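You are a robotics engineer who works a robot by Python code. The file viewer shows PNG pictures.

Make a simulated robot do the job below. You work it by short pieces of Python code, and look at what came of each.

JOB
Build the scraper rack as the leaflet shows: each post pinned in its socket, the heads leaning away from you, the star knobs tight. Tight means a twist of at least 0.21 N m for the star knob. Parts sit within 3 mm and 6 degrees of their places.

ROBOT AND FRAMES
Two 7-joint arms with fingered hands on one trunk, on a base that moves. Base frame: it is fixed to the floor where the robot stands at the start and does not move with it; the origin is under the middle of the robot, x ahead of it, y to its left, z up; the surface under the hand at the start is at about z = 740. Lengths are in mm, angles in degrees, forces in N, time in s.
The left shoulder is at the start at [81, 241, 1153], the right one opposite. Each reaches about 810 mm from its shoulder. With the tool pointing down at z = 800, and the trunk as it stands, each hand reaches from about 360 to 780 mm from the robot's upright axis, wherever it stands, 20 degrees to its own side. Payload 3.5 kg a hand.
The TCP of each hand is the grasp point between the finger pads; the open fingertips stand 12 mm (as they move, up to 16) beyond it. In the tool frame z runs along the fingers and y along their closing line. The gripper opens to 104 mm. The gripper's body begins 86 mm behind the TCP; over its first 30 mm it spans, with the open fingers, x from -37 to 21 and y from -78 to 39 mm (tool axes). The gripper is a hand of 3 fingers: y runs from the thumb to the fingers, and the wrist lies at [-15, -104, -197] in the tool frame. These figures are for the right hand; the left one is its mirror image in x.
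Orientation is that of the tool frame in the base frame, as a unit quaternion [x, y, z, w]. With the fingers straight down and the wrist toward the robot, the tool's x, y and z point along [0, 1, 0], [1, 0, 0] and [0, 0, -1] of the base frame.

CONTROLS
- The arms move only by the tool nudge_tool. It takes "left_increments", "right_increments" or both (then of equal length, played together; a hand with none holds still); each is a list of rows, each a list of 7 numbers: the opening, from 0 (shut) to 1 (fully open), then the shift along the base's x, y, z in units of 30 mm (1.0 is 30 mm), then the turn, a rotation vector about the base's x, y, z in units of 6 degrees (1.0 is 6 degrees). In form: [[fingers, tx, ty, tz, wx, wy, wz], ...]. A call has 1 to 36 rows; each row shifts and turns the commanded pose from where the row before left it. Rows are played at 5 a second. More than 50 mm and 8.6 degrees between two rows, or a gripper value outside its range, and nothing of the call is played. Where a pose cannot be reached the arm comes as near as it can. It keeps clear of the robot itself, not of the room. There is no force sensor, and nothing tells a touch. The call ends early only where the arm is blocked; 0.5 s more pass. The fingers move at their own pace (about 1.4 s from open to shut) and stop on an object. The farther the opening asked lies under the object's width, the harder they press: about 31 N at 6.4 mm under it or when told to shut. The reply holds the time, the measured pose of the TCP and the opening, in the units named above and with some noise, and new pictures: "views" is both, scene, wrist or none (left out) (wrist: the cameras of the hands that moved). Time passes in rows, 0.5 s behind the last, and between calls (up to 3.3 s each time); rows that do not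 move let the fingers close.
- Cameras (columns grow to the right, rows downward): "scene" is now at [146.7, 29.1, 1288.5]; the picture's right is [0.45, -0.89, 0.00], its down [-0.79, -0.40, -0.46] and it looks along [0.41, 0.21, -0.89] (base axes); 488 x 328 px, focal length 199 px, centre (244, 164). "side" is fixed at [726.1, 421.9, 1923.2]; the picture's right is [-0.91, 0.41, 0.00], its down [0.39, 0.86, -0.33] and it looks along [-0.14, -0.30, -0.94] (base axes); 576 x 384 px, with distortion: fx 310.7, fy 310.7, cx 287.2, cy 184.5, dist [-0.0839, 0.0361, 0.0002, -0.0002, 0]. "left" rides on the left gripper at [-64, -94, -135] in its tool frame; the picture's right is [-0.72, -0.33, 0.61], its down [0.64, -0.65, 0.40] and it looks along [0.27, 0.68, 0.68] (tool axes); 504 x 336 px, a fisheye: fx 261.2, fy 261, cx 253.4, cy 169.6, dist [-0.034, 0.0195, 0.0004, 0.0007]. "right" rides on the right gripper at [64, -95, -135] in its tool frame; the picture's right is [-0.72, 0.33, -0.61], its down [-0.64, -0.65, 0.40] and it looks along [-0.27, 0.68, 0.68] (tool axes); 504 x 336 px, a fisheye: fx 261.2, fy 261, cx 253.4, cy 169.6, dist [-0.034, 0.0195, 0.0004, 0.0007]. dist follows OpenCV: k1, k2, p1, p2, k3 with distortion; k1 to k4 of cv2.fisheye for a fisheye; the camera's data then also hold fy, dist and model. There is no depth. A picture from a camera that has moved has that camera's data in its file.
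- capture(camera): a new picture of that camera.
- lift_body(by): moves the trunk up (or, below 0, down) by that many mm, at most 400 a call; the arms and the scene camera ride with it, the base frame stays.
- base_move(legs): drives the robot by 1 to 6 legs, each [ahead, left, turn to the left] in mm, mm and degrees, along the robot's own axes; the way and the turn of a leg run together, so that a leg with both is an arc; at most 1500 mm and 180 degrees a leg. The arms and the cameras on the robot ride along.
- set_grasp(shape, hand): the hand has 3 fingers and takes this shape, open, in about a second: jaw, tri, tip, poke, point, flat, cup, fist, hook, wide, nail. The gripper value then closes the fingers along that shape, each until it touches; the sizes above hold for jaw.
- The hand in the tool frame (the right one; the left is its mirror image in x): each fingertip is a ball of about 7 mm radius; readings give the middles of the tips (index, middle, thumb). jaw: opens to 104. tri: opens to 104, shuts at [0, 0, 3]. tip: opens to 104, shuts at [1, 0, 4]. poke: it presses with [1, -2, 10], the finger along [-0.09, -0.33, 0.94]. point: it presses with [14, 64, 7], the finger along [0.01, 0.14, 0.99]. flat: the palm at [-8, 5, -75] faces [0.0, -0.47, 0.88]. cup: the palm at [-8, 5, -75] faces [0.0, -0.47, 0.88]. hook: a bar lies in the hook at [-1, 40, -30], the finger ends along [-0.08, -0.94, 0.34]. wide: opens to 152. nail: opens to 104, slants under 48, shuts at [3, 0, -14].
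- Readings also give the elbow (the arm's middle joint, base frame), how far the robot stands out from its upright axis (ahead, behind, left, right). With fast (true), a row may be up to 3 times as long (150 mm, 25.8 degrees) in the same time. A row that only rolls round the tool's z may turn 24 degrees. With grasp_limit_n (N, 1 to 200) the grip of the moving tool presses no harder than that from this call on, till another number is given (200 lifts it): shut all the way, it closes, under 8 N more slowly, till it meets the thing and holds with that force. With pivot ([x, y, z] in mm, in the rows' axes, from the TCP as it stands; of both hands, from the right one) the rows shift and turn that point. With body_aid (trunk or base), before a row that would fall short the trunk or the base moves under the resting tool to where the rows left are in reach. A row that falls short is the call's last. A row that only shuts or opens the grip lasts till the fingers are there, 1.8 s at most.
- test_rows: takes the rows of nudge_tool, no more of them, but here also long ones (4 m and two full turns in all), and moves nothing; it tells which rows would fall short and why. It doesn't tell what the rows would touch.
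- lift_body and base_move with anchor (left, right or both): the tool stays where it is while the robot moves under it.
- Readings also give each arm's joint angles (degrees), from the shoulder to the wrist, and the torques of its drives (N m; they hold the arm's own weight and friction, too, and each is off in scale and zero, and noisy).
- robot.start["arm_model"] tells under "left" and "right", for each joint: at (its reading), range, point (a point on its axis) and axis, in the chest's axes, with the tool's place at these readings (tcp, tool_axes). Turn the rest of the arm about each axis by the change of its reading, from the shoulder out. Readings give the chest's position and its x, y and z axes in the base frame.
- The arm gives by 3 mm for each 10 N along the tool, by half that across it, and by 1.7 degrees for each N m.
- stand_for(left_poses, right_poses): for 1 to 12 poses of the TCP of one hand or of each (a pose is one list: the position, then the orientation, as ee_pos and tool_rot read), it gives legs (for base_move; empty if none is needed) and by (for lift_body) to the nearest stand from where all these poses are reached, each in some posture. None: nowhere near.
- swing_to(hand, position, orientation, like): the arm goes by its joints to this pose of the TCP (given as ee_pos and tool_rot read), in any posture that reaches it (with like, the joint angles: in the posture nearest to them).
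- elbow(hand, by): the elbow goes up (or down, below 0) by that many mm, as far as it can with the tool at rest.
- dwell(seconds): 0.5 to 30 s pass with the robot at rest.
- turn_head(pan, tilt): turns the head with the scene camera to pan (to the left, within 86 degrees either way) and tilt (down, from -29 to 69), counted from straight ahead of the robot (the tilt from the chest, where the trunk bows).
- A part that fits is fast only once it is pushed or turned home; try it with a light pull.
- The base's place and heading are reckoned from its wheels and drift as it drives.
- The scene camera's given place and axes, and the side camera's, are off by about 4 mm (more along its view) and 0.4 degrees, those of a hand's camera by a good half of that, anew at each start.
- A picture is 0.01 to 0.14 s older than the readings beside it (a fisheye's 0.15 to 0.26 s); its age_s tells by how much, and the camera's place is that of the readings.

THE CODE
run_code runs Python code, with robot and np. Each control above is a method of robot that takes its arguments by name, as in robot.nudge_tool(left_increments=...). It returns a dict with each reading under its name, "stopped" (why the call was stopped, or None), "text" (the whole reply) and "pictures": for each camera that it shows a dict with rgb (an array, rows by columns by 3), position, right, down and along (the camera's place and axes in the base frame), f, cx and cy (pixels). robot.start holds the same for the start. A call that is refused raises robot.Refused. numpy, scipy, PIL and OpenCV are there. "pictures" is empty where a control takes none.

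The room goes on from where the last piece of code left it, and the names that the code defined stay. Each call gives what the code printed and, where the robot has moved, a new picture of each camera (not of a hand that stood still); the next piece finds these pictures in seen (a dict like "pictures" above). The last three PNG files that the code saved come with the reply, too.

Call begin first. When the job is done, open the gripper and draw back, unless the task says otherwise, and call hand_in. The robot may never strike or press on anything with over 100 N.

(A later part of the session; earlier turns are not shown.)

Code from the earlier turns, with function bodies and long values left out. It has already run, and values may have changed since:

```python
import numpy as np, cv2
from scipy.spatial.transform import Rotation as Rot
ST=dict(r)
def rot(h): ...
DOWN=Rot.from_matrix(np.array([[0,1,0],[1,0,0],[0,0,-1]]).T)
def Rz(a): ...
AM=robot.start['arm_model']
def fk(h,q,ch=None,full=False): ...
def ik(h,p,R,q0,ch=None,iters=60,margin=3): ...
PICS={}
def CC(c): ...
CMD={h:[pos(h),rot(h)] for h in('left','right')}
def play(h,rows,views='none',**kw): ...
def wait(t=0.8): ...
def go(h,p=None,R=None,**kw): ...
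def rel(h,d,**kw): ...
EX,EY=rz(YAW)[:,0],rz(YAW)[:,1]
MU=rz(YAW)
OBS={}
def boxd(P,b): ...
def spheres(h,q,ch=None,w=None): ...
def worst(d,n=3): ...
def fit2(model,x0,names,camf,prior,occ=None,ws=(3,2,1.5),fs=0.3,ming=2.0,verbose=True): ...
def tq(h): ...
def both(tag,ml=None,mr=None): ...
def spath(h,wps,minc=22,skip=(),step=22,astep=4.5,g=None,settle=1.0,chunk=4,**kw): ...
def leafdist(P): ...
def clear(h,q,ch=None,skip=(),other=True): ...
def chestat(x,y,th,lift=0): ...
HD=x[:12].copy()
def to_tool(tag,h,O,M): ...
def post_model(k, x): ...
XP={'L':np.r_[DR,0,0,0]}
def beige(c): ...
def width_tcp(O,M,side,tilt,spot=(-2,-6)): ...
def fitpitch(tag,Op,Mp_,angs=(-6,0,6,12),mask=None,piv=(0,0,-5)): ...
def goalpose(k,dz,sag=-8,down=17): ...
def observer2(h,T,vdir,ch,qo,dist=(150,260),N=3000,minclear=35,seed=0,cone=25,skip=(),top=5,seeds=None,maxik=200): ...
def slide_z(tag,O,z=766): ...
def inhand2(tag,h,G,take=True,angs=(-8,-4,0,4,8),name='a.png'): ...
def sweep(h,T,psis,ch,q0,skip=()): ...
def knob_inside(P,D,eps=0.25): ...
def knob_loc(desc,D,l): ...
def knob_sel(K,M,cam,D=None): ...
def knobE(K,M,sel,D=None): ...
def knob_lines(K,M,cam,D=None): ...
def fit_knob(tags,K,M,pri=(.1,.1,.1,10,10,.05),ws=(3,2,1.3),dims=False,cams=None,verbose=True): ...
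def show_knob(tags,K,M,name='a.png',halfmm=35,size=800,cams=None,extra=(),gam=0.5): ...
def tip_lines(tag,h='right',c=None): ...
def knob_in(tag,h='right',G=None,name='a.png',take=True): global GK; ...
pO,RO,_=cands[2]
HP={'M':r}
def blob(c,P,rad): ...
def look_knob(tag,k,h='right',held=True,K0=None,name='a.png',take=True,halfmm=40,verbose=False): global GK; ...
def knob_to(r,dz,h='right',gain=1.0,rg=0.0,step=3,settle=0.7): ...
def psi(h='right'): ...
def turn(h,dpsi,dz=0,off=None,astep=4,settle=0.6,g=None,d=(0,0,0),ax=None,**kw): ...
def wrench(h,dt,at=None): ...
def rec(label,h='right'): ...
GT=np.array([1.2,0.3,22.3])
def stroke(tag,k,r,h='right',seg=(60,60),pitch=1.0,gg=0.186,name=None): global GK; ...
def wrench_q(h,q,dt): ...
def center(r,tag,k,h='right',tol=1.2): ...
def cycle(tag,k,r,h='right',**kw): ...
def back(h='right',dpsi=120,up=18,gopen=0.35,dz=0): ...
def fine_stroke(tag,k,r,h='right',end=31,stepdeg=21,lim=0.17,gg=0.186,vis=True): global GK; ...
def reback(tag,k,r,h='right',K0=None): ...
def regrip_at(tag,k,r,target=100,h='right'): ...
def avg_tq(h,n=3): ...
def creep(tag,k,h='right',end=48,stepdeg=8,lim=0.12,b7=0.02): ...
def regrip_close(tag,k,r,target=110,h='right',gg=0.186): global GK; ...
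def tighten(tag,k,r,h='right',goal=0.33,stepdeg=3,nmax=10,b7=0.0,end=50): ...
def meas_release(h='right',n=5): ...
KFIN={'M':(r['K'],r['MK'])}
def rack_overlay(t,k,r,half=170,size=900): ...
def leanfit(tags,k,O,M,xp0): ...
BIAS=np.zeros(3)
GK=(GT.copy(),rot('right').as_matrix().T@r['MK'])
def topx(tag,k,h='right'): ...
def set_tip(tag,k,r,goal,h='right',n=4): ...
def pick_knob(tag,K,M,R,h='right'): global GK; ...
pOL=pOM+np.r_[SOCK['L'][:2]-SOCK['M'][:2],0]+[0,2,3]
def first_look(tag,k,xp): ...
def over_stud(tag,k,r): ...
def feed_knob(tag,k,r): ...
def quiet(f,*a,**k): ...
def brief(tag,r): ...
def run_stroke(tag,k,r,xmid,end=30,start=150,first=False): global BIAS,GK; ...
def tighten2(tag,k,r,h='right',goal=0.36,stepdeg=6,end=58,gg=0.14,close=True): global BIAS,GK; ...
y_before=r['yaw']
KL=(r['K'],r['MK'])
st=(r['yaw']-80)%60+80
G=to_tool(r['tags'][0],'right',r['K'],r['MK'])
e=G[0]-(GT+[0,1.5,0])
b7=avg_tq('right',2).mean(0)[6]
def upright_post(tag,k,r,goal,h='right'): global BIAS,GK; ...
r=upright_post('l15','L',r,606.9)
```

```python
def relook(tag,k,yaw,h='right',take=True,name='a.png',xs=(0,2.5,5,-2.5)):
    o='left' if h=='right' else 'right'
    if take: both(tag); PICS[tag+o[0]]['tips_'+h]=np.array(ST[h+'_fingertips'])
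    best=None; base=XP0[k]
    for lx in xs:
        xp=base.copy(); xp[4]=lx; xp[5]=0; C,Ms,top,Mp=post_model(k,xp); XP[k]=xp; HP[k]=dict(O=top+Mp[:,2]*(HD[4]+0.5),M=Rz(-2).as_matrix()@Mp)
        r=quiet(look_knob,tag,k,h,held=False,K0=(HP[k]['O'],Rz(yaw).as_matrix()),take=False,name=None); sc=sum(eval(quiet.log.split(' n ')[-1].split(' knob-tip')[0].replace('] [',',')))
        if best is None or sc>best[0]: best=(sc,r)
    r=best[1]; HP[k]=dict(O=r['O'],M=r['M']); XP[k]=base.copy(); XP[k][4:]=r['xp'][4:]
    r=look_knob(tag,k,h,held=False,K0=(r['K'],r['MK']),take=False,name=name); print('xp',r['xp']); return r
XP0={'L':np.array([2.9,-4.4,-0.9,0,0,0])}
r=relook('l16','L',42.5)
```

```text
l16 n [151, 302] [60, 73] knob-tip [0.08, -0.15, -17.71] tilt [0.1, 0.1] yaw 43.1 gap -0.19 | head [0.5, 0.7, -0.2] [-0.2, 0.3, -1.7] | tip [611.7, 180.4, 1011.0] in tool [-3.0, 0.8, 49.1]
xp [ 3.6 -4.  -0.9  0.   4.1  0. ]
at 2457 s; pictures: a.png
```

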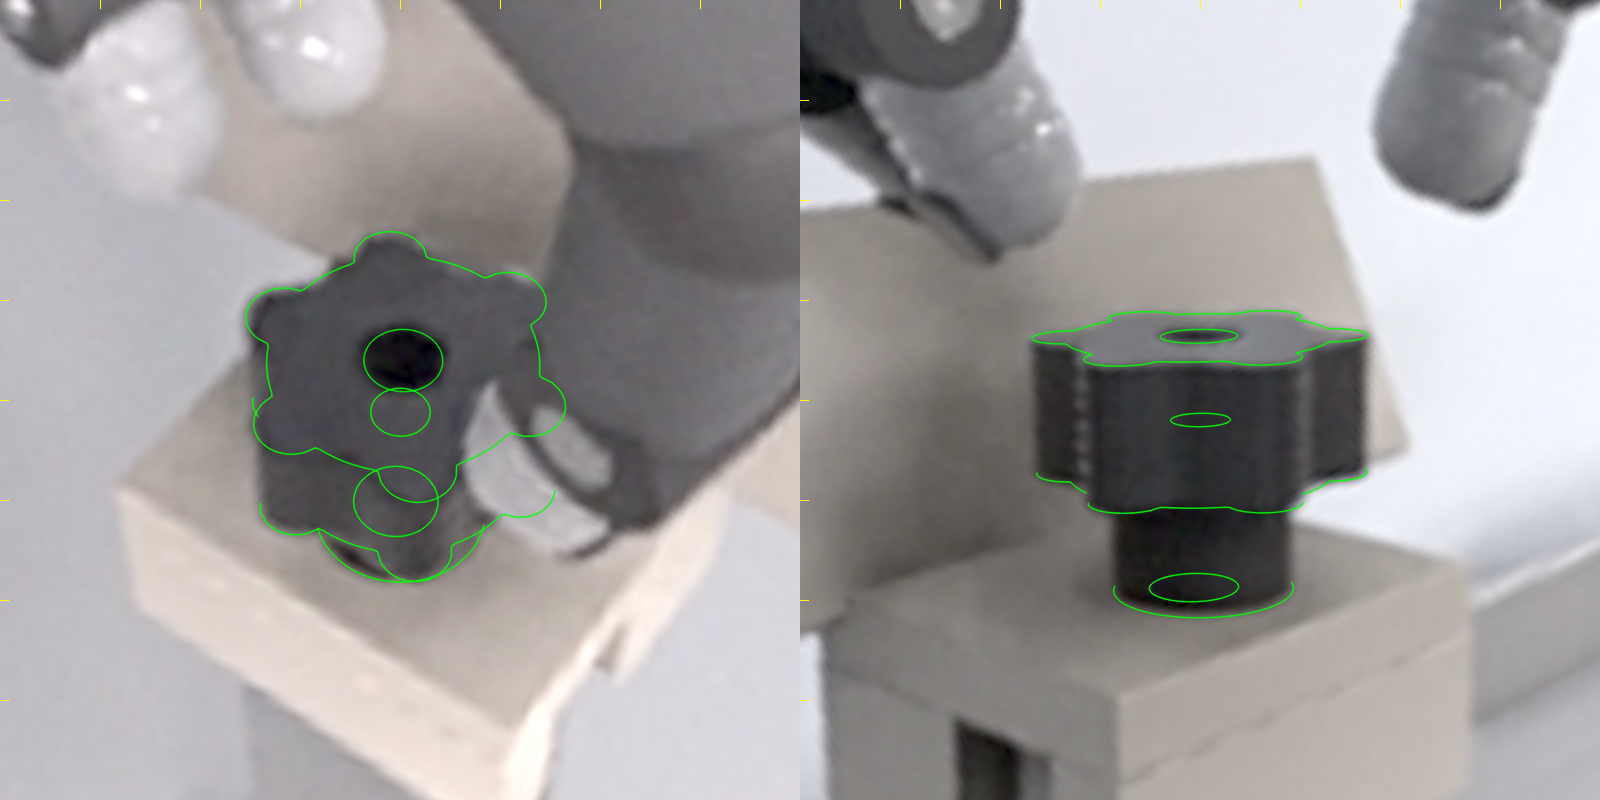

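```python
def upright_post(tag,k,r,goal,h='right',target=100):
    global GK,BIAS
    st=(r['yaw']+30-(target-30))%60+(target-30); Rg=Rz(st)*DOWN; pg=r['K']-Rg.apply(GT)
    go(h,pg+[0,0,25],Rg,step=10,g=0.35); go(h,pg,Rg,step=5)
    r=quiet(look_knob,tag+'a',k,h,held=False,K0=(r['K'],r['MK']),name=None); BIAS=np.zeros(3); r=quiet(center,r,tag,k,h); t0=avg_tq(h,2).mean(0)
    play(h,[[0.215,0,0,0,0,0,0]]); wait(0.6); GK=(GT.copy(),rot(h).as_matrix().T@r['MK']); r=quiet(topx,tag+'s',k,h); w_=wrench(h,tq(h)-t0)
    for i in range(8):
        e=np.array(goal)-r['tip'][:2]; print('   >>',r['tip'].round(1),w_.round(2).tolist())
        if np.linalg.norm(e)<0.8 and w_[2]>-0.3: break
        rel(h,np.r_[np.clip(e*0.7,-2.5,2.5),np.clip((w_[2]-1)*0.2,-0.8,0.8)],step=1.3,free=False,check=False,settle=0.6); r=quiet(topx,'%s%d'%(tag,i),k,h); w_=wrench(h,tq(h)-t0)
    for g_ in (0.25,0.29,0.35): play(h,[[g_,0,0,0,0,0,0]]*2); wait(0.5)
    r=look_knob(tag+'o',k,h,held=False,K0=(r['K'],r['MK']),name=None)
    go(h,CMD[h][0]+[0,0,27],step=4); wait(3)
    return relook(tag+'f',k,r['yaw'],h)
r=upright_post('l17','L',r,(606.3,179.9))
```

```text
>> [ 611.5  180.6 1011. ] [0.19, -0.26, -0.25, 0.01, 0.01, -0.0]
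   >> [ 608.7  181.1 1011.1] [-0.07, -0.7, 0.39, 0.04, -0.03, -0.02]
   >> [ 607.   179.7 1011.1] [0.18, -0.2, -1.9, 0.09, -0.0, 0.02]
   >> [ 607.3  179.7 1011.1] [0.26, -0.2, -1.93, 0.09, -0.04, -0.01]
   >> [ 605.2  179.5 1011. ] [0.45, 0.01, 0.1, 0.04, -0.01, 0.06]
   >> [ 606.2  179.3 1011.1] [0.11, -0.27, 0.86, 0.05, -0.01, 0.04]
l17o n [130, 312] [58, 48] knob-tip [0.32, -0.32, -17.39] tilt [0.3, 0.1] yaw 43.6 gap -0.04 | head [0.7, 0.7, 0.0] [-0.3, 0.4, -2.0] | tip [608.7, 179.7, 1011.1] in tool [0.0, 2.6, 20.5]
l17f n [146, 308] [61, 73] knob-tip [-0.12, -0.03, -17.6] tilt [0.0, -0.0] yaw 42.2 gap -0.16 | head [0.4, 0.8, -0.1] [-0.1, 0.3, -2.1] | tip [608.5, 180.0, 1011.1] in tool [0.6, 0.9, 47.8]
xp [ 3.6 -4.1 -0.9 -0.2  1.2 -0. ]
at 2480 s; pictures: scene, side, a.png
```

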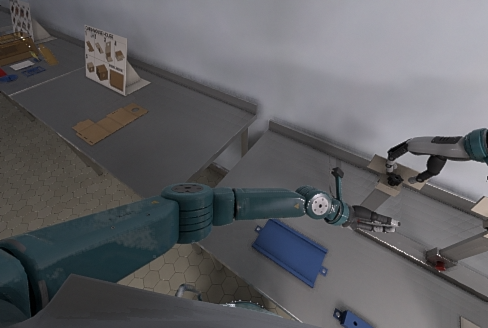

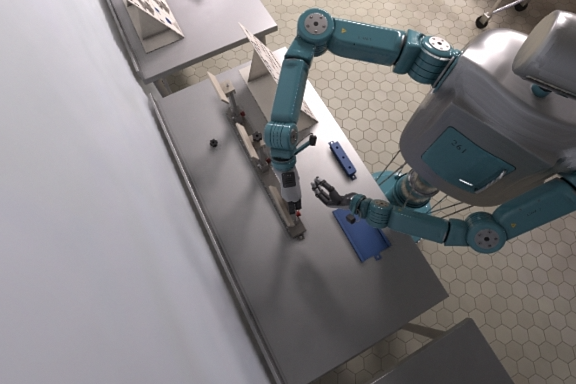

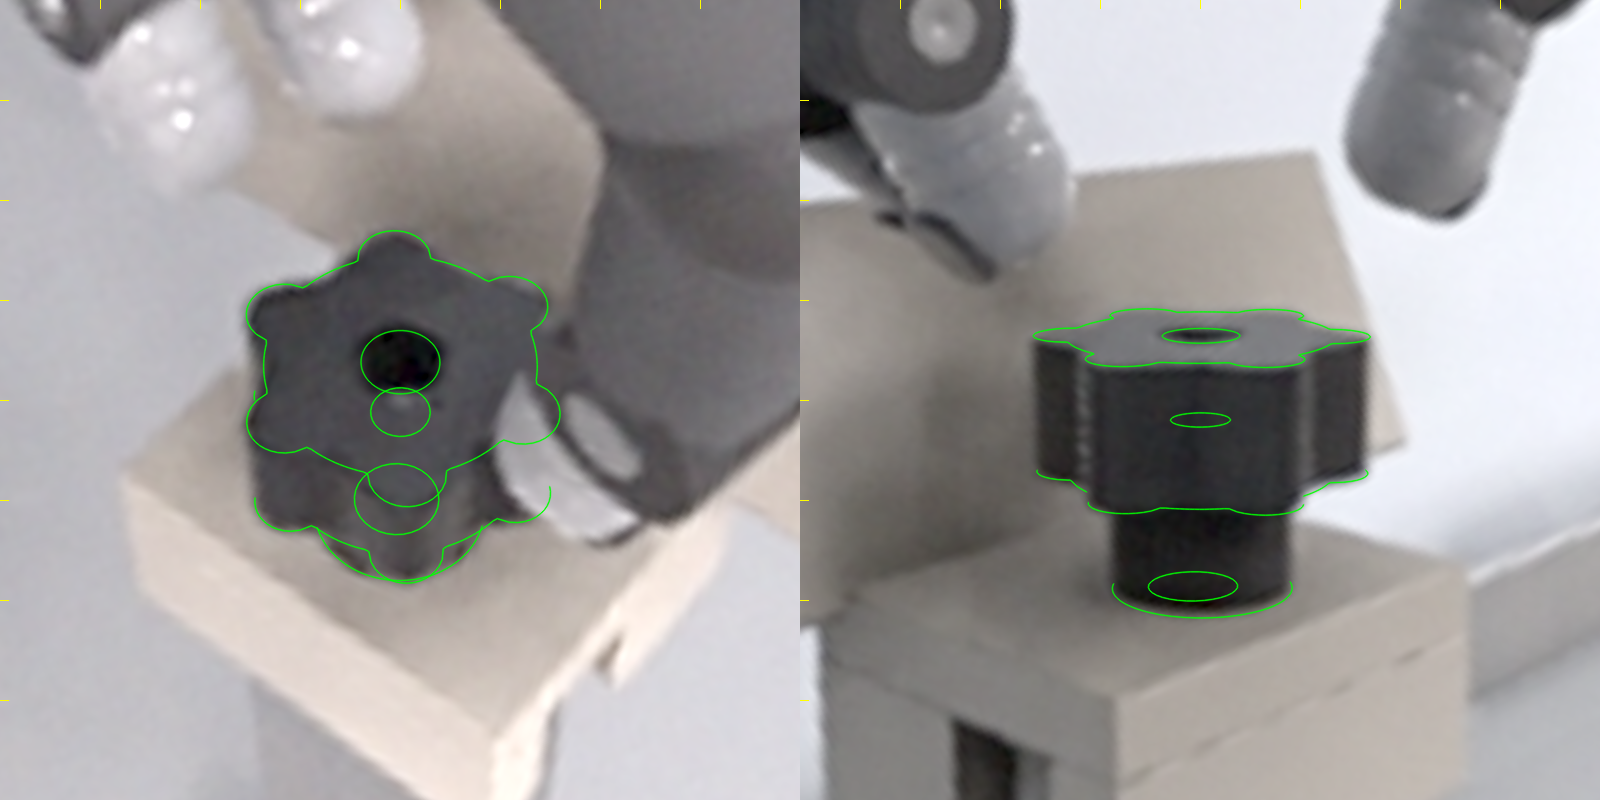

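```python
KFIN['L']=(r['K'],r['MK'])
go('right',CMD['right'][0]+[-10,0,45],step=12)
spath('right',[(np.array([520,150,1140.]),Rz(40)*DOWN)],minc=25,step=22,astep=6)
spath('left',[(pOL+[-30,60,10],RO),(pOL+[-110,200,120],RO)],minc=35,step=22,chunk=3)
# knob C from earlier right-hand pictures
for t in ('r52r','r6r','hr4','hr9'):
    c=CC(PICS[t]); m0=PICS[t].get('mask'); PICS[t]['mask']=None; best=None
    for yw in (0,20,40):
        K,M=fit_knob([t],np.array([768,-246,740.]),Rz(yw).as_matrix(),pri=(.03,.03,5,10,10,.03),ws=(7,5,3,2,1.3),verbose=False); n=len(fit2.obs[t])
        if best is None or n>best[0]: best=(n,K,Rot.from_matrix(M).as_rotvec(degrees=True)[2]%60)
    print(t,best); PICS[t]['mask']=m0
```

```text
right clear {'headL': 71, 'postL': 94, 'arm': 114} q [125.0, 86.3, -111.5, 132.5, 76.6, -65.1, 37.0]
left clear {'headL': 90, 'postL': 100, 'arm': 142} q [66.9, 35.1, -86.0, 113.9, -94.6, 26.8, -38.6]
r52r (74, array([ 768.3, -250.6,  740. ]), np.float64(3.9505015645634853))
r6r (77, array([ 769.3, -251.8,  740. ]), np.float64(3.1556239517260734))
hr4 (57, array([ 763.4, -246.1,  740. ]), np.float64(59.961365671138886))
hr9 (78, array([ 769.3, -250.8,  740. ]), np.float64(3.11244828874427))
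at 2491 s; pictures: scene, right, left, side
```

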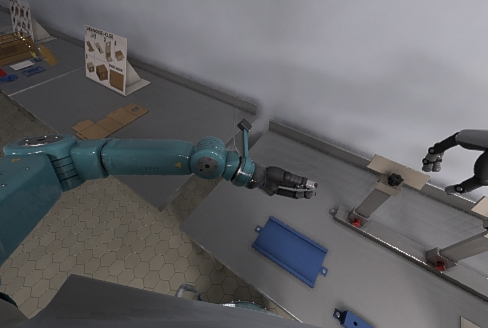

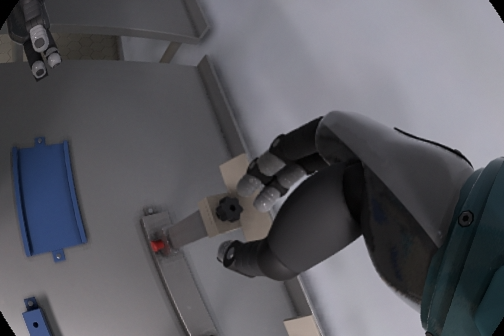

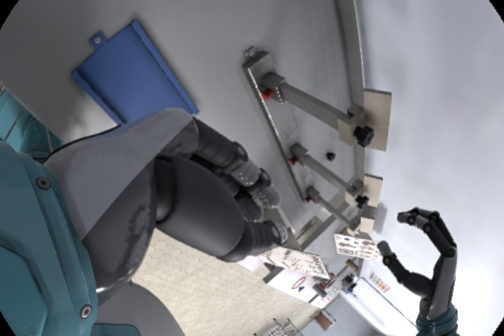

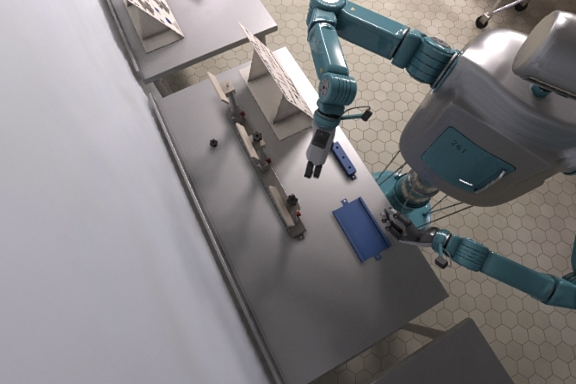

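```python
KC=np.array([767.5,-246,740.]); OBS['kC']=(KC+[0,0,14],MU,(17,17,14)); pC=KC+[0,0,22.3]
res=[]
for ps in (33.3,93.3,153.3):
  for y in (-450,-400,-350,-300,-250,-200,-150,-100,-50):
    for th in (30,45,60,75):
      for lf in (-20,40):
        ch=chestat(52,y,th,lf); P0,M0,pts,axs=fk('right',np.zeros(7),ch,True)
        wr=pC+(Rz(ps)*DOWN).apply([-15,-104,-197])
        if np.linalg.norm(wr-pts[1])>575: continue
        for q0 in ([50,70,-70,55,95,-40,-40],[80,70,-110,55,95,-20,-40]):
            q,e=ik('right',pC,Rz(ps)*DOWN,q0,ch,margin=6,iters=40)
            if e>1: continue
            cl=clear('right',q,ch,skip=('kC',),other=False); cl.pop('table'); res.append((min(cl.values()),ps,y,th,lf,q.round().astype(int).tolist(),worst(cl,3)))
res.sort(key=lambda a:-a[0])
for a in res[:25]: print(a)
```

```text
(0, 93.3, -450, 60, -20, [57, 66, -59, 57, 115, -50, -62], {'headR': 0, 'leaf': 5, 'postR': 43})
(-1, 93.3, -450, 60, -20, [77, 68, -93, 57, 135, -43, -69], {'headR': -1, 'leaf': 31, 'postR': 43})
(-4, 93.3, -400, 60, -20, [50, 73, -58, 63, 123, -48, -67], {'headR': -4, 'leaf': 16, 'postR': 43})
(-6, 93.3, -400, 60, -20, [75, 75, -94, 63, 139, -42, -74], {'headR': -6, 'leaf': 38, 'postR': 43})
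(-11, 93.3, -400, 45, -20, [81, 47, -93, 44, 131, -50, -72], {'headR': -11, 'leaf': 11, 'postR': 43})
(-12, 93.3, -350, 60, -20, [43, 80, -58, 66, 133, -46, -76], {'headR': -12, 'leaf': 30, 'postR': 43})
(-13, 93.3, -350, 45, -20, [64, 54, -60, 52, 109, -58, -68], {'headR': -13, 'leaf': -11, 'postR': 43})
(-13, 93.3, -350, 45, -20, [80, 56, -93, 52, 133, -49, -74], {'headR': -13, 'leaf': 17, 'postR': 43})
(-14, 93.3, -400, 45, -20, [69, 45, -61, 44, 105, -58, -66], {'leaf': -14, 'headR': -11, 'postR': 43})
(-14, 93.3, -350, 60, -20, [72, 81, -94, 66, 145, -43, -81], {'headR': -14, 'postR': 43, 'leaf': 44})
(-17, 93.3, -450, 75, 40, [26, 75, -52, 49, 149, -42, -86], {'headR': -17, 'postR': 43, 'leaf': 67})
(-18, 93.3, -450, 75, 40, [36, 77, -69, 49, 158, -41, -90], {'headR': -18, 'postR': 43, 'leaf': 74})
(-18, 93.3, -400, 75, -20, [98, 97, -129, 67, 158, -40, -89], {'headR': -18, 'postR': 43, 'leaf': 60})
(-18, 93.3, -400, 75, -20, [98, 97, -128, 67, 158, -40, -89], {'headR': -18, 'postR': 43, 'leaf': 60})
(-19, 93.3, -300, 45, -20, [60, 61, -59, 56, 114, -58, -71], {'headR': -19, 'leaf': -5, 'postR': 42})
(-19, 93.3, -300, 45, -20, [78, 63, -93, 56, 135, -50, -78], {'headR': -19, 'leaf': 21, 'postR': 43})
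(-20, 93.3, -400, 60, 40, [48, 60, -57, 43, 123, -50, -78], {'headR': -20, 'leaf': 39, 'postR': 43})
(-21, 93.3, -450, 60, 40, [56, 51, -58, 33, 117, -53, -77], {'headR': -21, 'leaf': 33, 'postR': 41})
(-21, 93.3, -400, 60, 40, [62, 62, -87, 43, 146, -45, -85], {'headR': -21, 'postR': 43, 'leaf': 58})
(-22, 93.3, -450, 60, 40, [65, 53, -87, 33, 142, -48, -83], {'headR': -22, 'postR': 42, 'leaf': 48})
(-23, 93.3, -400, 75, 40, [4, 79, -37, 53, 158, -42, -94], {'headR': -23, 'postR': 42, 'sockR': 76})
(-23, 93.3, -400, 75, 40, [4, 79, -37, 53, 158, -42, -94], {'headR': -23, 'postR': 42, 'sockR': 76})
(-23, 93.3, -300, 60, -20, [36, 86, -59, 66, 147, -45, -87], {'headR': -23, 'postR': 41, 'leaf': 45})
(-24, 93.3, -350, 60, 40, [41, 67, -55, 48, 131, -49, -83], {'headR': -24, 'postR': 39, 'leaf': 48})
(-24, 93.3, -300, 60, -20, [70, 87, -96, 67, 152, -44, -89], {'headR': -24, 'postR': 41, 'leaf': 51})
at 2491 s; pictures: none, as the robot has not moved
```

```python
import inspect
from PIL import Image
r1=robot.capture(camera='side'); r2=robot.capture(camera='scene')
Image.fromarray(r1['pictures']['side']['rgb']).resize((1728,1152),Image.LANCZOS).save('side_now.png')
Image.fromarray(r2['pictures']['scene']['rgb']).resize((1464,984),Image.LANCZOS).save('scene_now.png')
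print(r1['text'])
```

```text
taken
at 2491 s; pictures: side_now.png, scene_now.png
```

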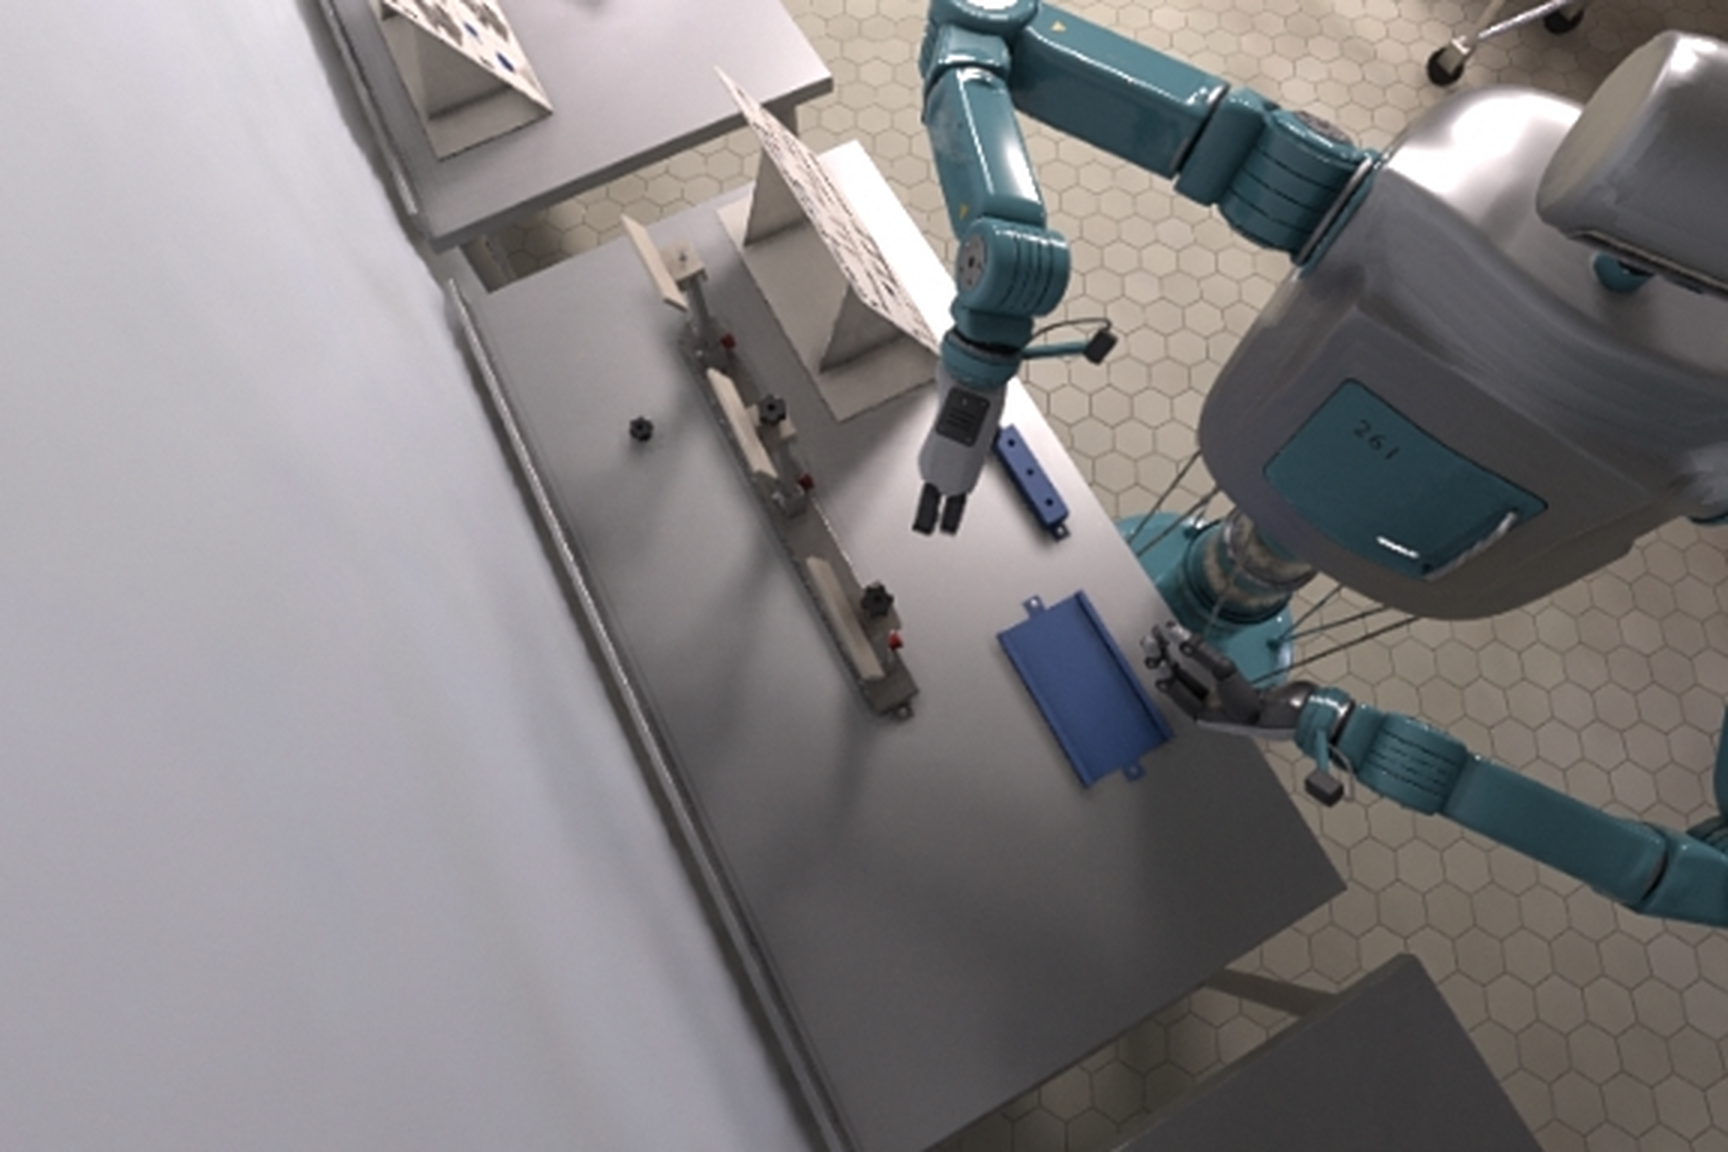

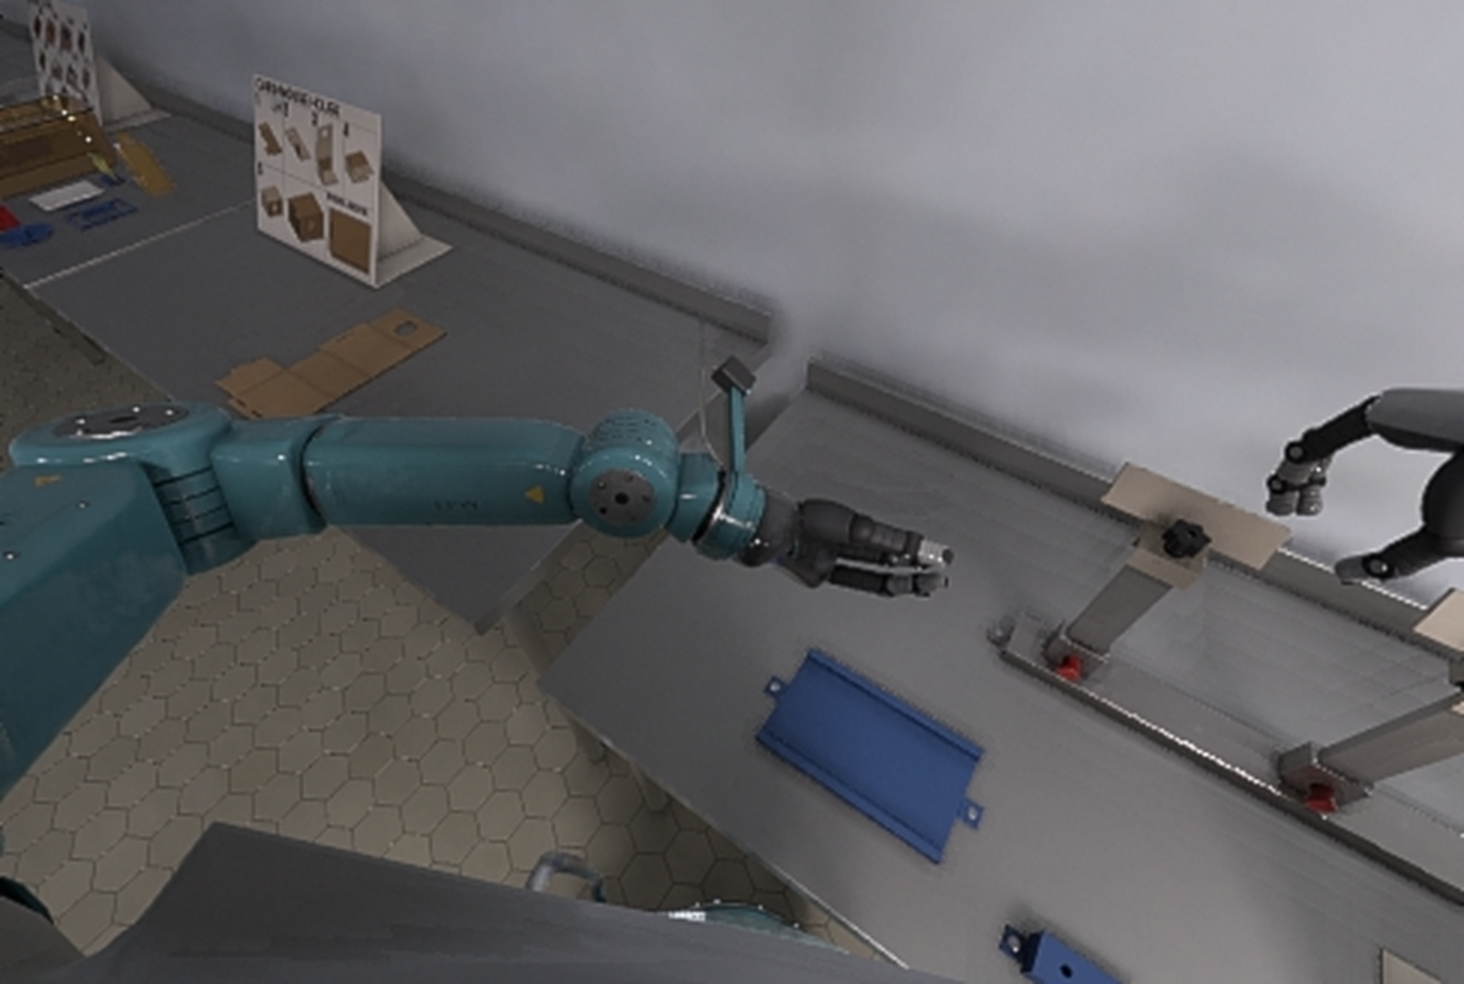

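```python
from scipy.optimize import minimize
import time
KC=np.array([767.5,-246,740.])
def cl_vec(h,q,ch,w=45):
    C,rr=spheres(h,q,ch,w); d={}
    keep=np.ones(len(C),bool); keep[[9+8,9+11]]=False
    d['leaf']=(leafdist(C)-rr).min()
    for k in ('headL','headM','headR','postR','postM','rail','sockR','sockM','back','wall','nbleaf'): d[k]=(boxd(C,OBS[k])-rr).min()
    return d
def searchC(h,tiltmax,n=400,seed=0,psis=None,amax=None):
    rs=np.random.RandomState(seed); lo,hi=np.array(AM[h]['range']).T; out=[]
    for i in range(n):
        ps=rs.choice(psis); a=rs.uniform(-1,1)*(tiltmax if amax is None else amax); b=rs.uniform(-1,1)*tiltmax
        if np.hypot(a,b)>tiltmax: continue
        R=Rz(ps)*DOWN*Rot.from_rotvec([a,b,0],degrees=True)
        p=KC+[0,0,22]-R.apply([0,0,0])
        if h=='right': th=rs.uniform(35,85); sy=rs.uniform(-650,-150); 
        else: th=rs.uniform(-85,-35); sy=rs.uniform(-500,0)
        lf=rs.uniform(-40,170)
        y=sy-(Rz(th).apply([75,-241 if h=='right' else 241,0]))[1]
        ch=chestat(52,y,th,lf)
        for q0 in ([90,70,-100,40,80,-60,0],[70,50,-30,40,0,-60,0],[100,60,-140,40,120,-60,0]):
            q,e=ik(h,p,R,q0,ch,margin=5,iters=30)
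            if e>1: continue
            d=cl_vec(h,q,ch); out.append((min(d.values()),ps,round(a),round(b),round(y),round(th),round(lf),q.round().astype(int).tolist(),{k:round(v) for k,v in worst(d,3).items()}))
    out.sort(key=lambda a:-a[0]); return out
t0=time.time()
o=searchC('right',20,n=900,psis=[33,63,93,108,123,153]); print(time.time()-t0,len(o))
for x in o[:15]: print(round(x[0]),x[1:])
```

```text
56.80441665649414 799
15 (np.int64(108), -14, -14, -502, 59, 2, [66, 56, -84, 41, 159, -45, -112], {'leaf': 15, 'headR': 26, 'sockR': 72})
13 (np.int64(108), -15, -8, -471, 70, -20, [28, 76, -44, 52, 158, -52, -110], {'leaf': 13, 'headR': 29, 'sockR': 82})
12 (np.int64(108), -15, -8, -471, 70, -20, [28, 76, -43, 52, 158, -52, -110], {'leaf': 12, 'headR': 29, 'sockR': 82})
12 (np.int64(93), -13, -3, -616, 71, -23, [70, 64, -88, 44, 159, -36, -86], {'leaf': 12, 'headR': 25, 'postR': 51})
12 (np.int64(108), -4, -11, -597, 75, -15, [66, 69, -83, 45, 147, -42, -93], {'headR': 12, 'leaf': 25, 'postR': 61})
9 (np.int64(108), -4, -11, -597, 75, -15, [76, 69, -101, 45, 159, -41, -98], {'headR': 9, 'leaf': 34, 'postR': 61})
8 (np.int64(93), -8, -1, -442, 65, 16, [56, 71, -81, 51, 159, -41, -93], {'headR': 8, 'leaf': 47, 'postR': 49})
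8 (np.int64(93), -8, -1, -442, 65, 16, [56, 71, -82, 51, 159, -41, -93], {'headR': 8, 'leaf': 47, 'postR': 49})
8 (np.int64(108), -14, -14, -502, 59, 2, [61, 55, -72, 41, 148, -47, -108], {'leaf': 8, 'headR': 26, 'sockR': 72})
7 (np.int64(63), 0, 19, -354, 47, -30, [87, 62, -110, 56, 152, -40, -51], {'headR': 7, 'leaf': 23, 'postR': 42})
6 (np.int64(108), -7, -11, -603, 66, -37, [82, 56, -97, 40, 150, -44, -93], {'leaf': 6, 'headR': 19, 'postR': 66})
6 (np.int64(63), -11, 10, -539, 76, 30, [24, 74, -50, 60, 159, -16, -65], {'headR': 6, 'postR': 9, 'sockR': 49})
6 (np.int64(63), -11, 10, -539, 76, 30, [24, 74, -50, 60, 159, -16, -65], {'headR': 6, 'postR': 9, 'sockR': 49})
5 (np.int64(63), 0, 19, -354, 47, -30, [74, 63, -86, 56, 135, -44, -43], {'leaf': 5, 'headR': 10, 'postR': 42})
4 (np.int64(93), -13, -3, -616, 71, -23, [64, 63, -74, 44, 147, -38, -81], {'leaf': 4, 'headR': 26, 'postR': 51})
at 2491 s; pictures: none, as the robot has not moved
```

```python
def optC(h,x0,tiltmax,amax=90,bx=52,T=None):
    lo,hi=np.array(AM[h]['range']).T; T=KC+[0,0,21] if T is None else T
    cache={}
    def ev(x):
        k=x.tobytes()
        if k not in cache:
            q=x[:7]*50; ch=chestat(bx,x[7]*300,x[8]*50,x[9]*200)
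            P,M,pts,axs=fk(h,q,ch,True); C,rr=spheres(h,q,ch,45)
            ds=[leafdist(C)-rr]+[boxd(C,OBS[k])-rr for k in ('headM','headR','postR','postM','sockR','rail','back','wall','nbleaf')]
            ds=np.array(ds).min(0)
            tb=(C[:,2]-740-rr)[[11,12,13,14]]
            cache[k]=(P-T,np.r_[ds,tb]-x[10]*50,M)
        return cache[k]
    cons=[dict(type='eq',fun=lambda x:ev(x)[0]/50),dict(type='ineq',fun=lambda x:ev(x)[1]/50),
          dict(type='ineq',fun=lambda x:np.r_[(-ev(x)[2][2,2]-np.cos(np.radians(tiltmax)))*5,np.sin(np.radians(amax))-ev(x)[2][2,1],np.sin(np.radians(amax))+ev(x)[2][2,1]])]
    b=[((l+8)/50,(u-8)/50) for l,u in zip(lo,hi)]+[(-800/300,400/300),(-100/50,100/50),(-100/200,200/200),(-2,3)]
    r=minimize(lambda x:-x[10],x0,constraints=cons,bounds=b,method='SLSQP',options=dict(maxiter=60,ftol=1e-3,eps=1e-4))
    x=r.x; e,d,M=ev(x)
    if np.linalg.norm(e)>1.5: return None
    q=x[:7]*50; ch=chestat(bx,x[7]*300,x[8]*50,x[9]*200)
    return dict(c=round((d+x[10]*50).min()),psi=round(np.degrees(np.arctan2(M[1,1],M[0,1]))),tilt=round(np.degrees(np.arccos(-M[2,2]))),ay=round(np.degrees(np.arcsin(M[2,1]))),ax=round(np.degrees(np.arcsin(M[2,0]))),stand=[round(x[7]*300),round(x[8]*50),round(x[9]*200)],q=q.round().astype(int).tolist(),w={k:round(v) for k,v in worst(cl_vec(h,q,ch),3).items()}),x
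t0=time.time()
RES={}
for tm,am in [(3,3),(10,10),(20,8),(20,20),(35,8),(35,35)]:
    res=[]
    for s in [o[0],o[3],o[6],o[9],o[11]]:
        x0=np.r_[np.array(s[7])/50,s[4]/300,s[5]/50,s[6]/200,0]
        r=optC('right',x0,tm,am)
        if r: res.append(r)
    res.sort(key=lambda a:-a[0]['c']); RES[(tm,am)]=res
    print(tm,am,round(time.time()-t0))
    for r in res[:2]: print('  ',r[0])
    if time.time()-t0>200: break
```

```text
3 3 3
   {'c': 17, 'psi': 92, 'tilt': 3, 'ay': 3, 'ax': 0, 'stand': [-551, 67, -60], 'q': [92, 71, -106, 60, 141, -39, -64], 'w': {'headR': 17, 'leaf': 17, 'postR': 44}}
   {'c': 17, 'psi': 92, 'tilt': 3, 'ay': 3, 'ax': 0, 'stand': [-550, 67, -60], 'q': [92, 72, -106, 60, 141, -39, -64], 'w': {'headR': 17, 'leaf': 17, 'postR': 44}}
10 10 6
   {'c': 26, 'psi': 88, 'tilt': 10, 'ay': 9, 'ax': 4, 'stand': [-513, 70, -28], 'q': [62, 77, -82, 57, 156, -38, -79], 'w': {'headR': 26, 'leaf': 26, 'postR': 49}}
   {'c': 26, 'psi': 88, 'tilt': 10, 'ay': 9, 'ax': 4, 'stand': [-513, 69, -29], 'q': [64, 76, -84, 57, 156, -38, -79], 'w': {'headR': 26, 'leaf': 26, 'postR': 49}}
20 8 9
   {'c': 27, 'psi': 65, 'tilt': 20, 'ay': 4, 'ax': 20, 'stand': [-511, 69, -27], 'q': [65, 76, -87, 57, 156, -35, -52], 'w': {'leaf': 27, 'headR': 27, 'postR': 43}}
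   {'c': 27, 'psi': 64, 'tilt': 20, 'ay': 2, 'ax': 20, 'stand': [-512, 68, -41], 'q': [82, 77, -104, 60, 156, -34, -48], 'w': {'leaf': 27, 'headR': 27, 'postR': 44}}
20 20 13
   {'c': 27, 'psi': 71, 'tilt': 20, 'ay': 13, 'ax': 15, 'stand': [-495, 73, 30], 'q': [21, 67, -36, 44, 156, -41, -77], 'w': {'headR': 27, 'leaf': 27, 'postR': 42}}
   {'c': 27, 'psi': 66, 'tilt': 20, 'ay': 5, 'ax': 19, 'stand': [-507, 70, -16], 'q': [52, 76, -74, 55, 156, -36, -56], 'w': {'headR': 27, 'leaf': 27, 'postR': 43}}
35 8 18
   {'c': 30, 'psi': 43, 'tilt': 35, 'ay': -8, 'ax': 34, 'stand': [-507, 70, -19], 'q': [59, 76, -84, 55, 156, -34, -24], 'w': {'headR': 30, 'leaf': 30, 'postR': 63}}
   {'c': 30, 'psi': 43, 'tilt': 35, 'ay': -8, 'ax': 34, 'stand': [-507, 70, -17], 'q': [55, 77, -80, 55, 156, -34, -25], 'w': {'leaf': 30, 'headR': 30, 'postR': 62}}
35 35 24
   {'c': 30, 'psi': 43, 'tilt': 35, 'ay': -7, 'ax': 34, 'stand': [-504, 72, -9], 'q': [42, 77, -66, 54, 156, -34, -28], 'w': {'leaf': 30, 'headR': 30, 'postR': 61}}
   {'c': 30, 'psi': 43, 'tilt': 35, 'ay': -7, 'ax': 34, 'stand': [-504, 70, -15], 'q': [52, 77, -77, 55, 156, -34, -26], 'w': {'leaf': 30, 'headR': 30, 'postR': 62}}
at 2491 s; pictures: none, as the robot has not moved
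```

```python
t0=time.time(); rs=np.random.RandomState(1); ALL=[]
while time.time()-t0<170:
    h=rs.choice(['right','left']); lo,hi=np.array(AM[h]['range']).T
    tm=rs.choice([15,30,45,65])
    ps=rs.uniform(-180,180); R=Rz(ps)*DOWN*Rot.from_rotvec(np.r_[rs.randn(2)*tm/2,0],degrees=True)
    th=rs.uniform(30,85)*(1 if h=='right' else -1); sy=rs.uniform(-750,100); lf=rs.uniform(-50,190)
    y=sy-(Rz(th).apply([75,-241 if h=='right' else 241,0]))[1]
    ch=chestat(52,y,th,lf); q,e=ik(h,KC+[0,0,21],R,lo+(hi-lo)*rs.rand(7),ch,margin=8,iters=30)
    if e>40: continue
    r=optC(h,np.r_[q/50,y/300,th/50,lf/200,0],tm,90)
    if r: ALL.append((h,tm,)+r)
print(len(ALL))
for h in('right','left'):
    for tm in (15,30,45,65):
        L=sorted([a for a in ALL if a[0]==h and a[1]==tm],key=lambda a:-a[2]['c'])
        print(h,tm,len(L))
        for a in L[:3]: print('   ',a[2])
```

```text
89
right 15 10
    {'c': 34, 'psi': 91, 'tilt': 15, 'ay': 15, 'ax': 2, 'stand': [-532, 67, -47], 'q': [101, 71, -136, 58, 14, 38, 76], 'w': {'leaf': 34, 'headR': 34, 'postR': 57}}
    {'c': 14, 'psi': 85, 'tilt': 15, 'ay': 15, 'ax': 2, 'stand': [-606, 74, 31], 'q': [57, 39, 70, 10, 20, -59, -94], 'w': {'headR': 14, 'leaf': 14, 'postR': 44}}
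    {'c': 12, 'psi': -82, 'tilt': 8, 'ay': -8, 'ax': 0, 'stand': [-134, 66, -34], 'q': [158, 63, 135, 87, 112, -38, 136], 'w': {'headR': 12, 'headM': 12, 'postR': 74}}
right 30 12
    {'c': 39, 'psi': -37, 'tilt': 27, 'ay': 25, 'ax': 10, 'stand': [341, 0, -100], 'q': [58, 19, 32, 55, 7, -39, -6], 'w': {'postM': 39, 'leaf': 39, 'postR': 39}}
    {'c': 37, 'psi': -36, 'tilt': 28, 'ay': 26, 'ax': 10, 'stand': [234, 69, -74], 'q': [-39, 25, 98, 49, -107, 24, 164], 'w': {'postM': 37, 'leaf': 37, 'sockR': 37}}
    {'c': 24, 'psi': -67, 'tilt': 28, 'ay': -16, 'ax': -23, 'stand': [-184, 69, -41], 'q': [-40, 114, -32, 65, 141, -56, 83], 'w': {'headR': 24, 'headM': 24, 'wall': 66}}
right 45 6
    {'c': 40, 'psi': -40, 'tilt': 28, 'ay': 25, 'ax': 12, 'stand': [135, 32, -58], 'q': [25, 9, 62, 98, -2, -48, 8], 'w': {'postM': 40, 'headM': 40, 'leaf': 40}}
    {'c': 24, 'psi': 138, 'tilt': 37, 'ay': -33, 'ax': 15, 'stand': [-182, 71, -43], 'q': [145, 66, 139, 66, -8, 52, 57], 'w': {'headR': 24, 'headM': 24, 'rail': 57}}
    {'c': 24, 'psi': -72, 'tilt': 27, 'ay': -14, 'ax': -22, 'stand': [-179, 69, -27], 'q': [-48, 114, -26, 62, -38, 57, -92], 'w': {'headR': 24, 'headM': 24, 'wall': 60}}
right 65 13
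    {'c': 38, 'psi': -37, 'tilt': 27, 'ay': 25, 'ax': 10, 'stand': [-323, 83, -90], 'q': [68, 3, 108, 119, 153, 36, 164], 'w': {'sockR': 38, 'leaf': 38, 'postM': 38}}
    {'c': 34, 'psi': -105, 'tilt': 46, 'ay': 44, 'ax': 10, 'stand': [263, 65, -100], 'q': [-11, 62, 49, 10, 155, 65, -60], 'w': {'headL': -14, 'postM': 34, 'back': 34}}
    {'c': 24, 'psi': 153, 'tilt': 34, 'ay': -28, 'ax': 18, 'stand': [-181, 69, -26], 'q': [-48, 113, -26, 62, -15, 57, 48], 'w': {'headR': 24, 'headM': 24, 'rail': 47}}
left 15 12
    {'c': 24, 'psi': -85, 'tilt': 14, 'ay': -10, 'ax': -9, 'stand': [-181, -69, -21], 'q': [-52, 115, -28, 62, 40, 52, 71], 'w': {'headR': 24, 'headM': 24, 'wall': 80}}
    {'c': 20, 'psi': -113, 'tilt': 7, 'ay': -6, 'ax': 2, 'stand': [-173, -84, 35], 'q': [5, 88, -84, 46, 28, 60, 42], 'w': {'headM': 20, 'headR': 20, 'rail': 71}}
    {'c': 20, 'psi': -139, 'tilt': 15, 'ay': -9, 'ax': 12, 'stand': [-177, -83, 20], 'q': [58, 92, -130, 51, 16, 61, 19], 'w': {'headM': 20, 'headR': 20, 'rail': 52}}
left 30 13
    {'c': 24, 'psi': -132, 'tilt': 12, 'ay': -7, 'ax': 9, 'stand': [-169, -74, -31], 'q': [144, 71, 139, 63, -149, -60, -158], 'w': {'headR': 24, 'headM': 24, 'rail': 57}}
    {'c': 24, 'psi': -64, 'tilt': 25, 'ay': -19, 'ax': -15, 'stand': [-185, -69, -29], 'q': [-47, 113, -28, 61, -152, -48, -78], 'w': {'headM': 24, 'headR': 24, 'wall': 75}}
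    {'c': 20, 'psi': -111, 'tilt': 8, 'ay': -8, 'ax': 1, 'stand': [-166, -84, 25], 'q': [60, 91, -135, 49, -156, -57, -133], 'w': {'headR': 20, 'headM': 20, 'rail': 73}}
left 45 14
    {'c': 59, 'psi': 80, 'tilt': 32, 'ay': 32, 'ax': 0, 'stand': [-760, -63, -100], 'q': [45, 60, 139, 53, -114, -19, 54], 'w': {'leaf': 59, 'sockR': 59, 'postR': 61}}
    {'c': 50, 'psi': 77, 'tilt': 36, 'ay': 36, 'ax': -1, 'stand': [-542, -80, 38], 'q': [30, 73, -139, 54, -86, 47, -18], 'w': {'headR': 50, 'leaf': 50, 'sockR': 50}}
    {'c': 33, 'psi': 96, 'tilt': 29, 'ay': 24, 'ax': -15, 'stand': [-529, -53, 13], 'q': [83, 26, 139, 69, -22, 32, -32], 'w': {'headR': 33, 'leaf': 33, 'postR': 50}}
left 65 9
    {'c': 49, 'psi': 95, 'tilt': 35, 'ay': 32, 'ax': -13, 'stand': [-557, -77, 50], 'q': [29, 70, -139, 46, 107, -48, 164], 'w': {'leaf': 49, 'headR': 49, 'sockR': 53}}
    {'c': 34, 'psi': -61, 'tilt': 46, 'ay': 40, 'ax': -20, 'stand': [264, -64, -100], 'q': [78, 23, 80, 10, 29, -53, -89], 'w': {'headL': -15, 'sockM': 29, 'headM': 34}}
    {'c': 22, 'psi': -67, 'tilt': 21, 'ay': -16, 'ax': -14, 'stand': [-186, -77, -32], 'q': [-9, 103, -63, 63, -156, -48, -85], 'w': {'headM': 22, 'headR': 22, 'leaf': 76}}
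at 2491 s; pictures: none, as the robot has not moved
```

```python
a=sorted([a for a in ALL if a[0]=='right' and a[1]==15],key=lambda a:-a[2]['c'])[0]
for tm in (1,4,7,10,13,16,20):
    r=optC('right',a[3].copy(),tm,90)
    print(tm,r and r[0])
print([l for l in ST.keys()])
print({k:ST[k] for k in ST if 'stand' in k or 'chest' in k or 'trunk' in k})
```

```text
1 {'c': 14, 'psi': 91, 'tilt': 1, 'ay': 1, 'ax': 0, 'stand': [-552, 67, -63], 'q': [91, 70, -102, 60, -48, 40, 123], 'w': {'headR': 14, 'leaf': 14, 'postR': 40}}
4 {'c': 19, 'psi': 92, 'tilt': 4, 'ay': 4, 'ax': 1, 'stand': [-549, 67, -59], 'q': [93, 71, -109, 60, -35, 38, 113], 'w': {'headR': 19, 'leaf': 19, 'postR': 46}}
7 {'c': 24, 'psi': 92, 'tilt': 7, 'ay': 7, 'ax': 1, 'stand': [-546, 68, -56], 'q': [96, 72, -117, 59, -22, 37, 102], 'w': {'headR': 24, 'leaf': 24, 'postR': 50}}
10 {'c': 28, 'psi': 92, 'tilt': 10, 'ay': 10, 'ax': 1, 'stand': [-541, 67, -52], 'q': [98, 72, -124, 58, -8, 37, 92], 'w': {'headR': 28, 'leaf': 28, 'postR': 54}}
13 {'c': 32, 'psi': 92, 'tilt': 13, 'ay': 13, 'ax': 2, 'stand': [-538, 68, -49], 'q': [100, 72, -131, 58, 5, 37, 83], 'w': {'headR': 32, 'leaf': 32, 'postR': 56}}
16 {'c': 36, 'psi': 91, 'tilt': 16, 'ay': 16, 'ax': 2, 'stand': [-535, 68, -46], 'q': [102, 72, -138, 59, 18, 38, 73], 'w': {'headR': 36, 'leaf': 36, 'postR': 58}}
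20 {'c': 39, 'psi': 88, 'tilt': 20, 'ay': 20, 'ax': 3, 'stand': [-527, 69, -36], 'q': [97, 73, -139, 59, 32, 40, 62], 'w': {'leaf': 39, 'headR': 39, 'postR': 57}}
['stopped', 'text', 'time_s', 'left_ee_pos', 'left_tool_rot', 'left_gripper_width', 'left_shape', 'left_fingertips', 'left_joint angles', 'left_joint torques', 'left_elbow', 'right_ee_pos', 'right_tool_rot', 'right_gripper_width', 'right_shape', 'right_fingertips', 'right_joint angles', 'right_joint torques', 'right_elbow', 'trunk travel left (down, up)', 'robot x, y, heading', 'stands out', 'chest position', 'chest axes', 'head pan, tilt', 'pictures', "right joints allow a turn about the tool's z of", 'right hand out of reach, approached as far as the arm can', 'taken', "left joints allow a turn about the tool's z of", 'left hand out of reach, approached as far as the arm can', 'cut short']
{'trunk travel left (down, up)': [-387.0, 367.0], 'stands out': [464.0, 240.0, 451.0, 606.0], 'chest position': [40.8, 267.8, 1293.0], 'chest axes': [[0.8902, 0.4504, -0.0686], [-0.4514, 0.8923, 0.0], [0.0612, 0.0309, 0.9976]]}
at 2491 s; pictures: none, as the robot has not moved
```

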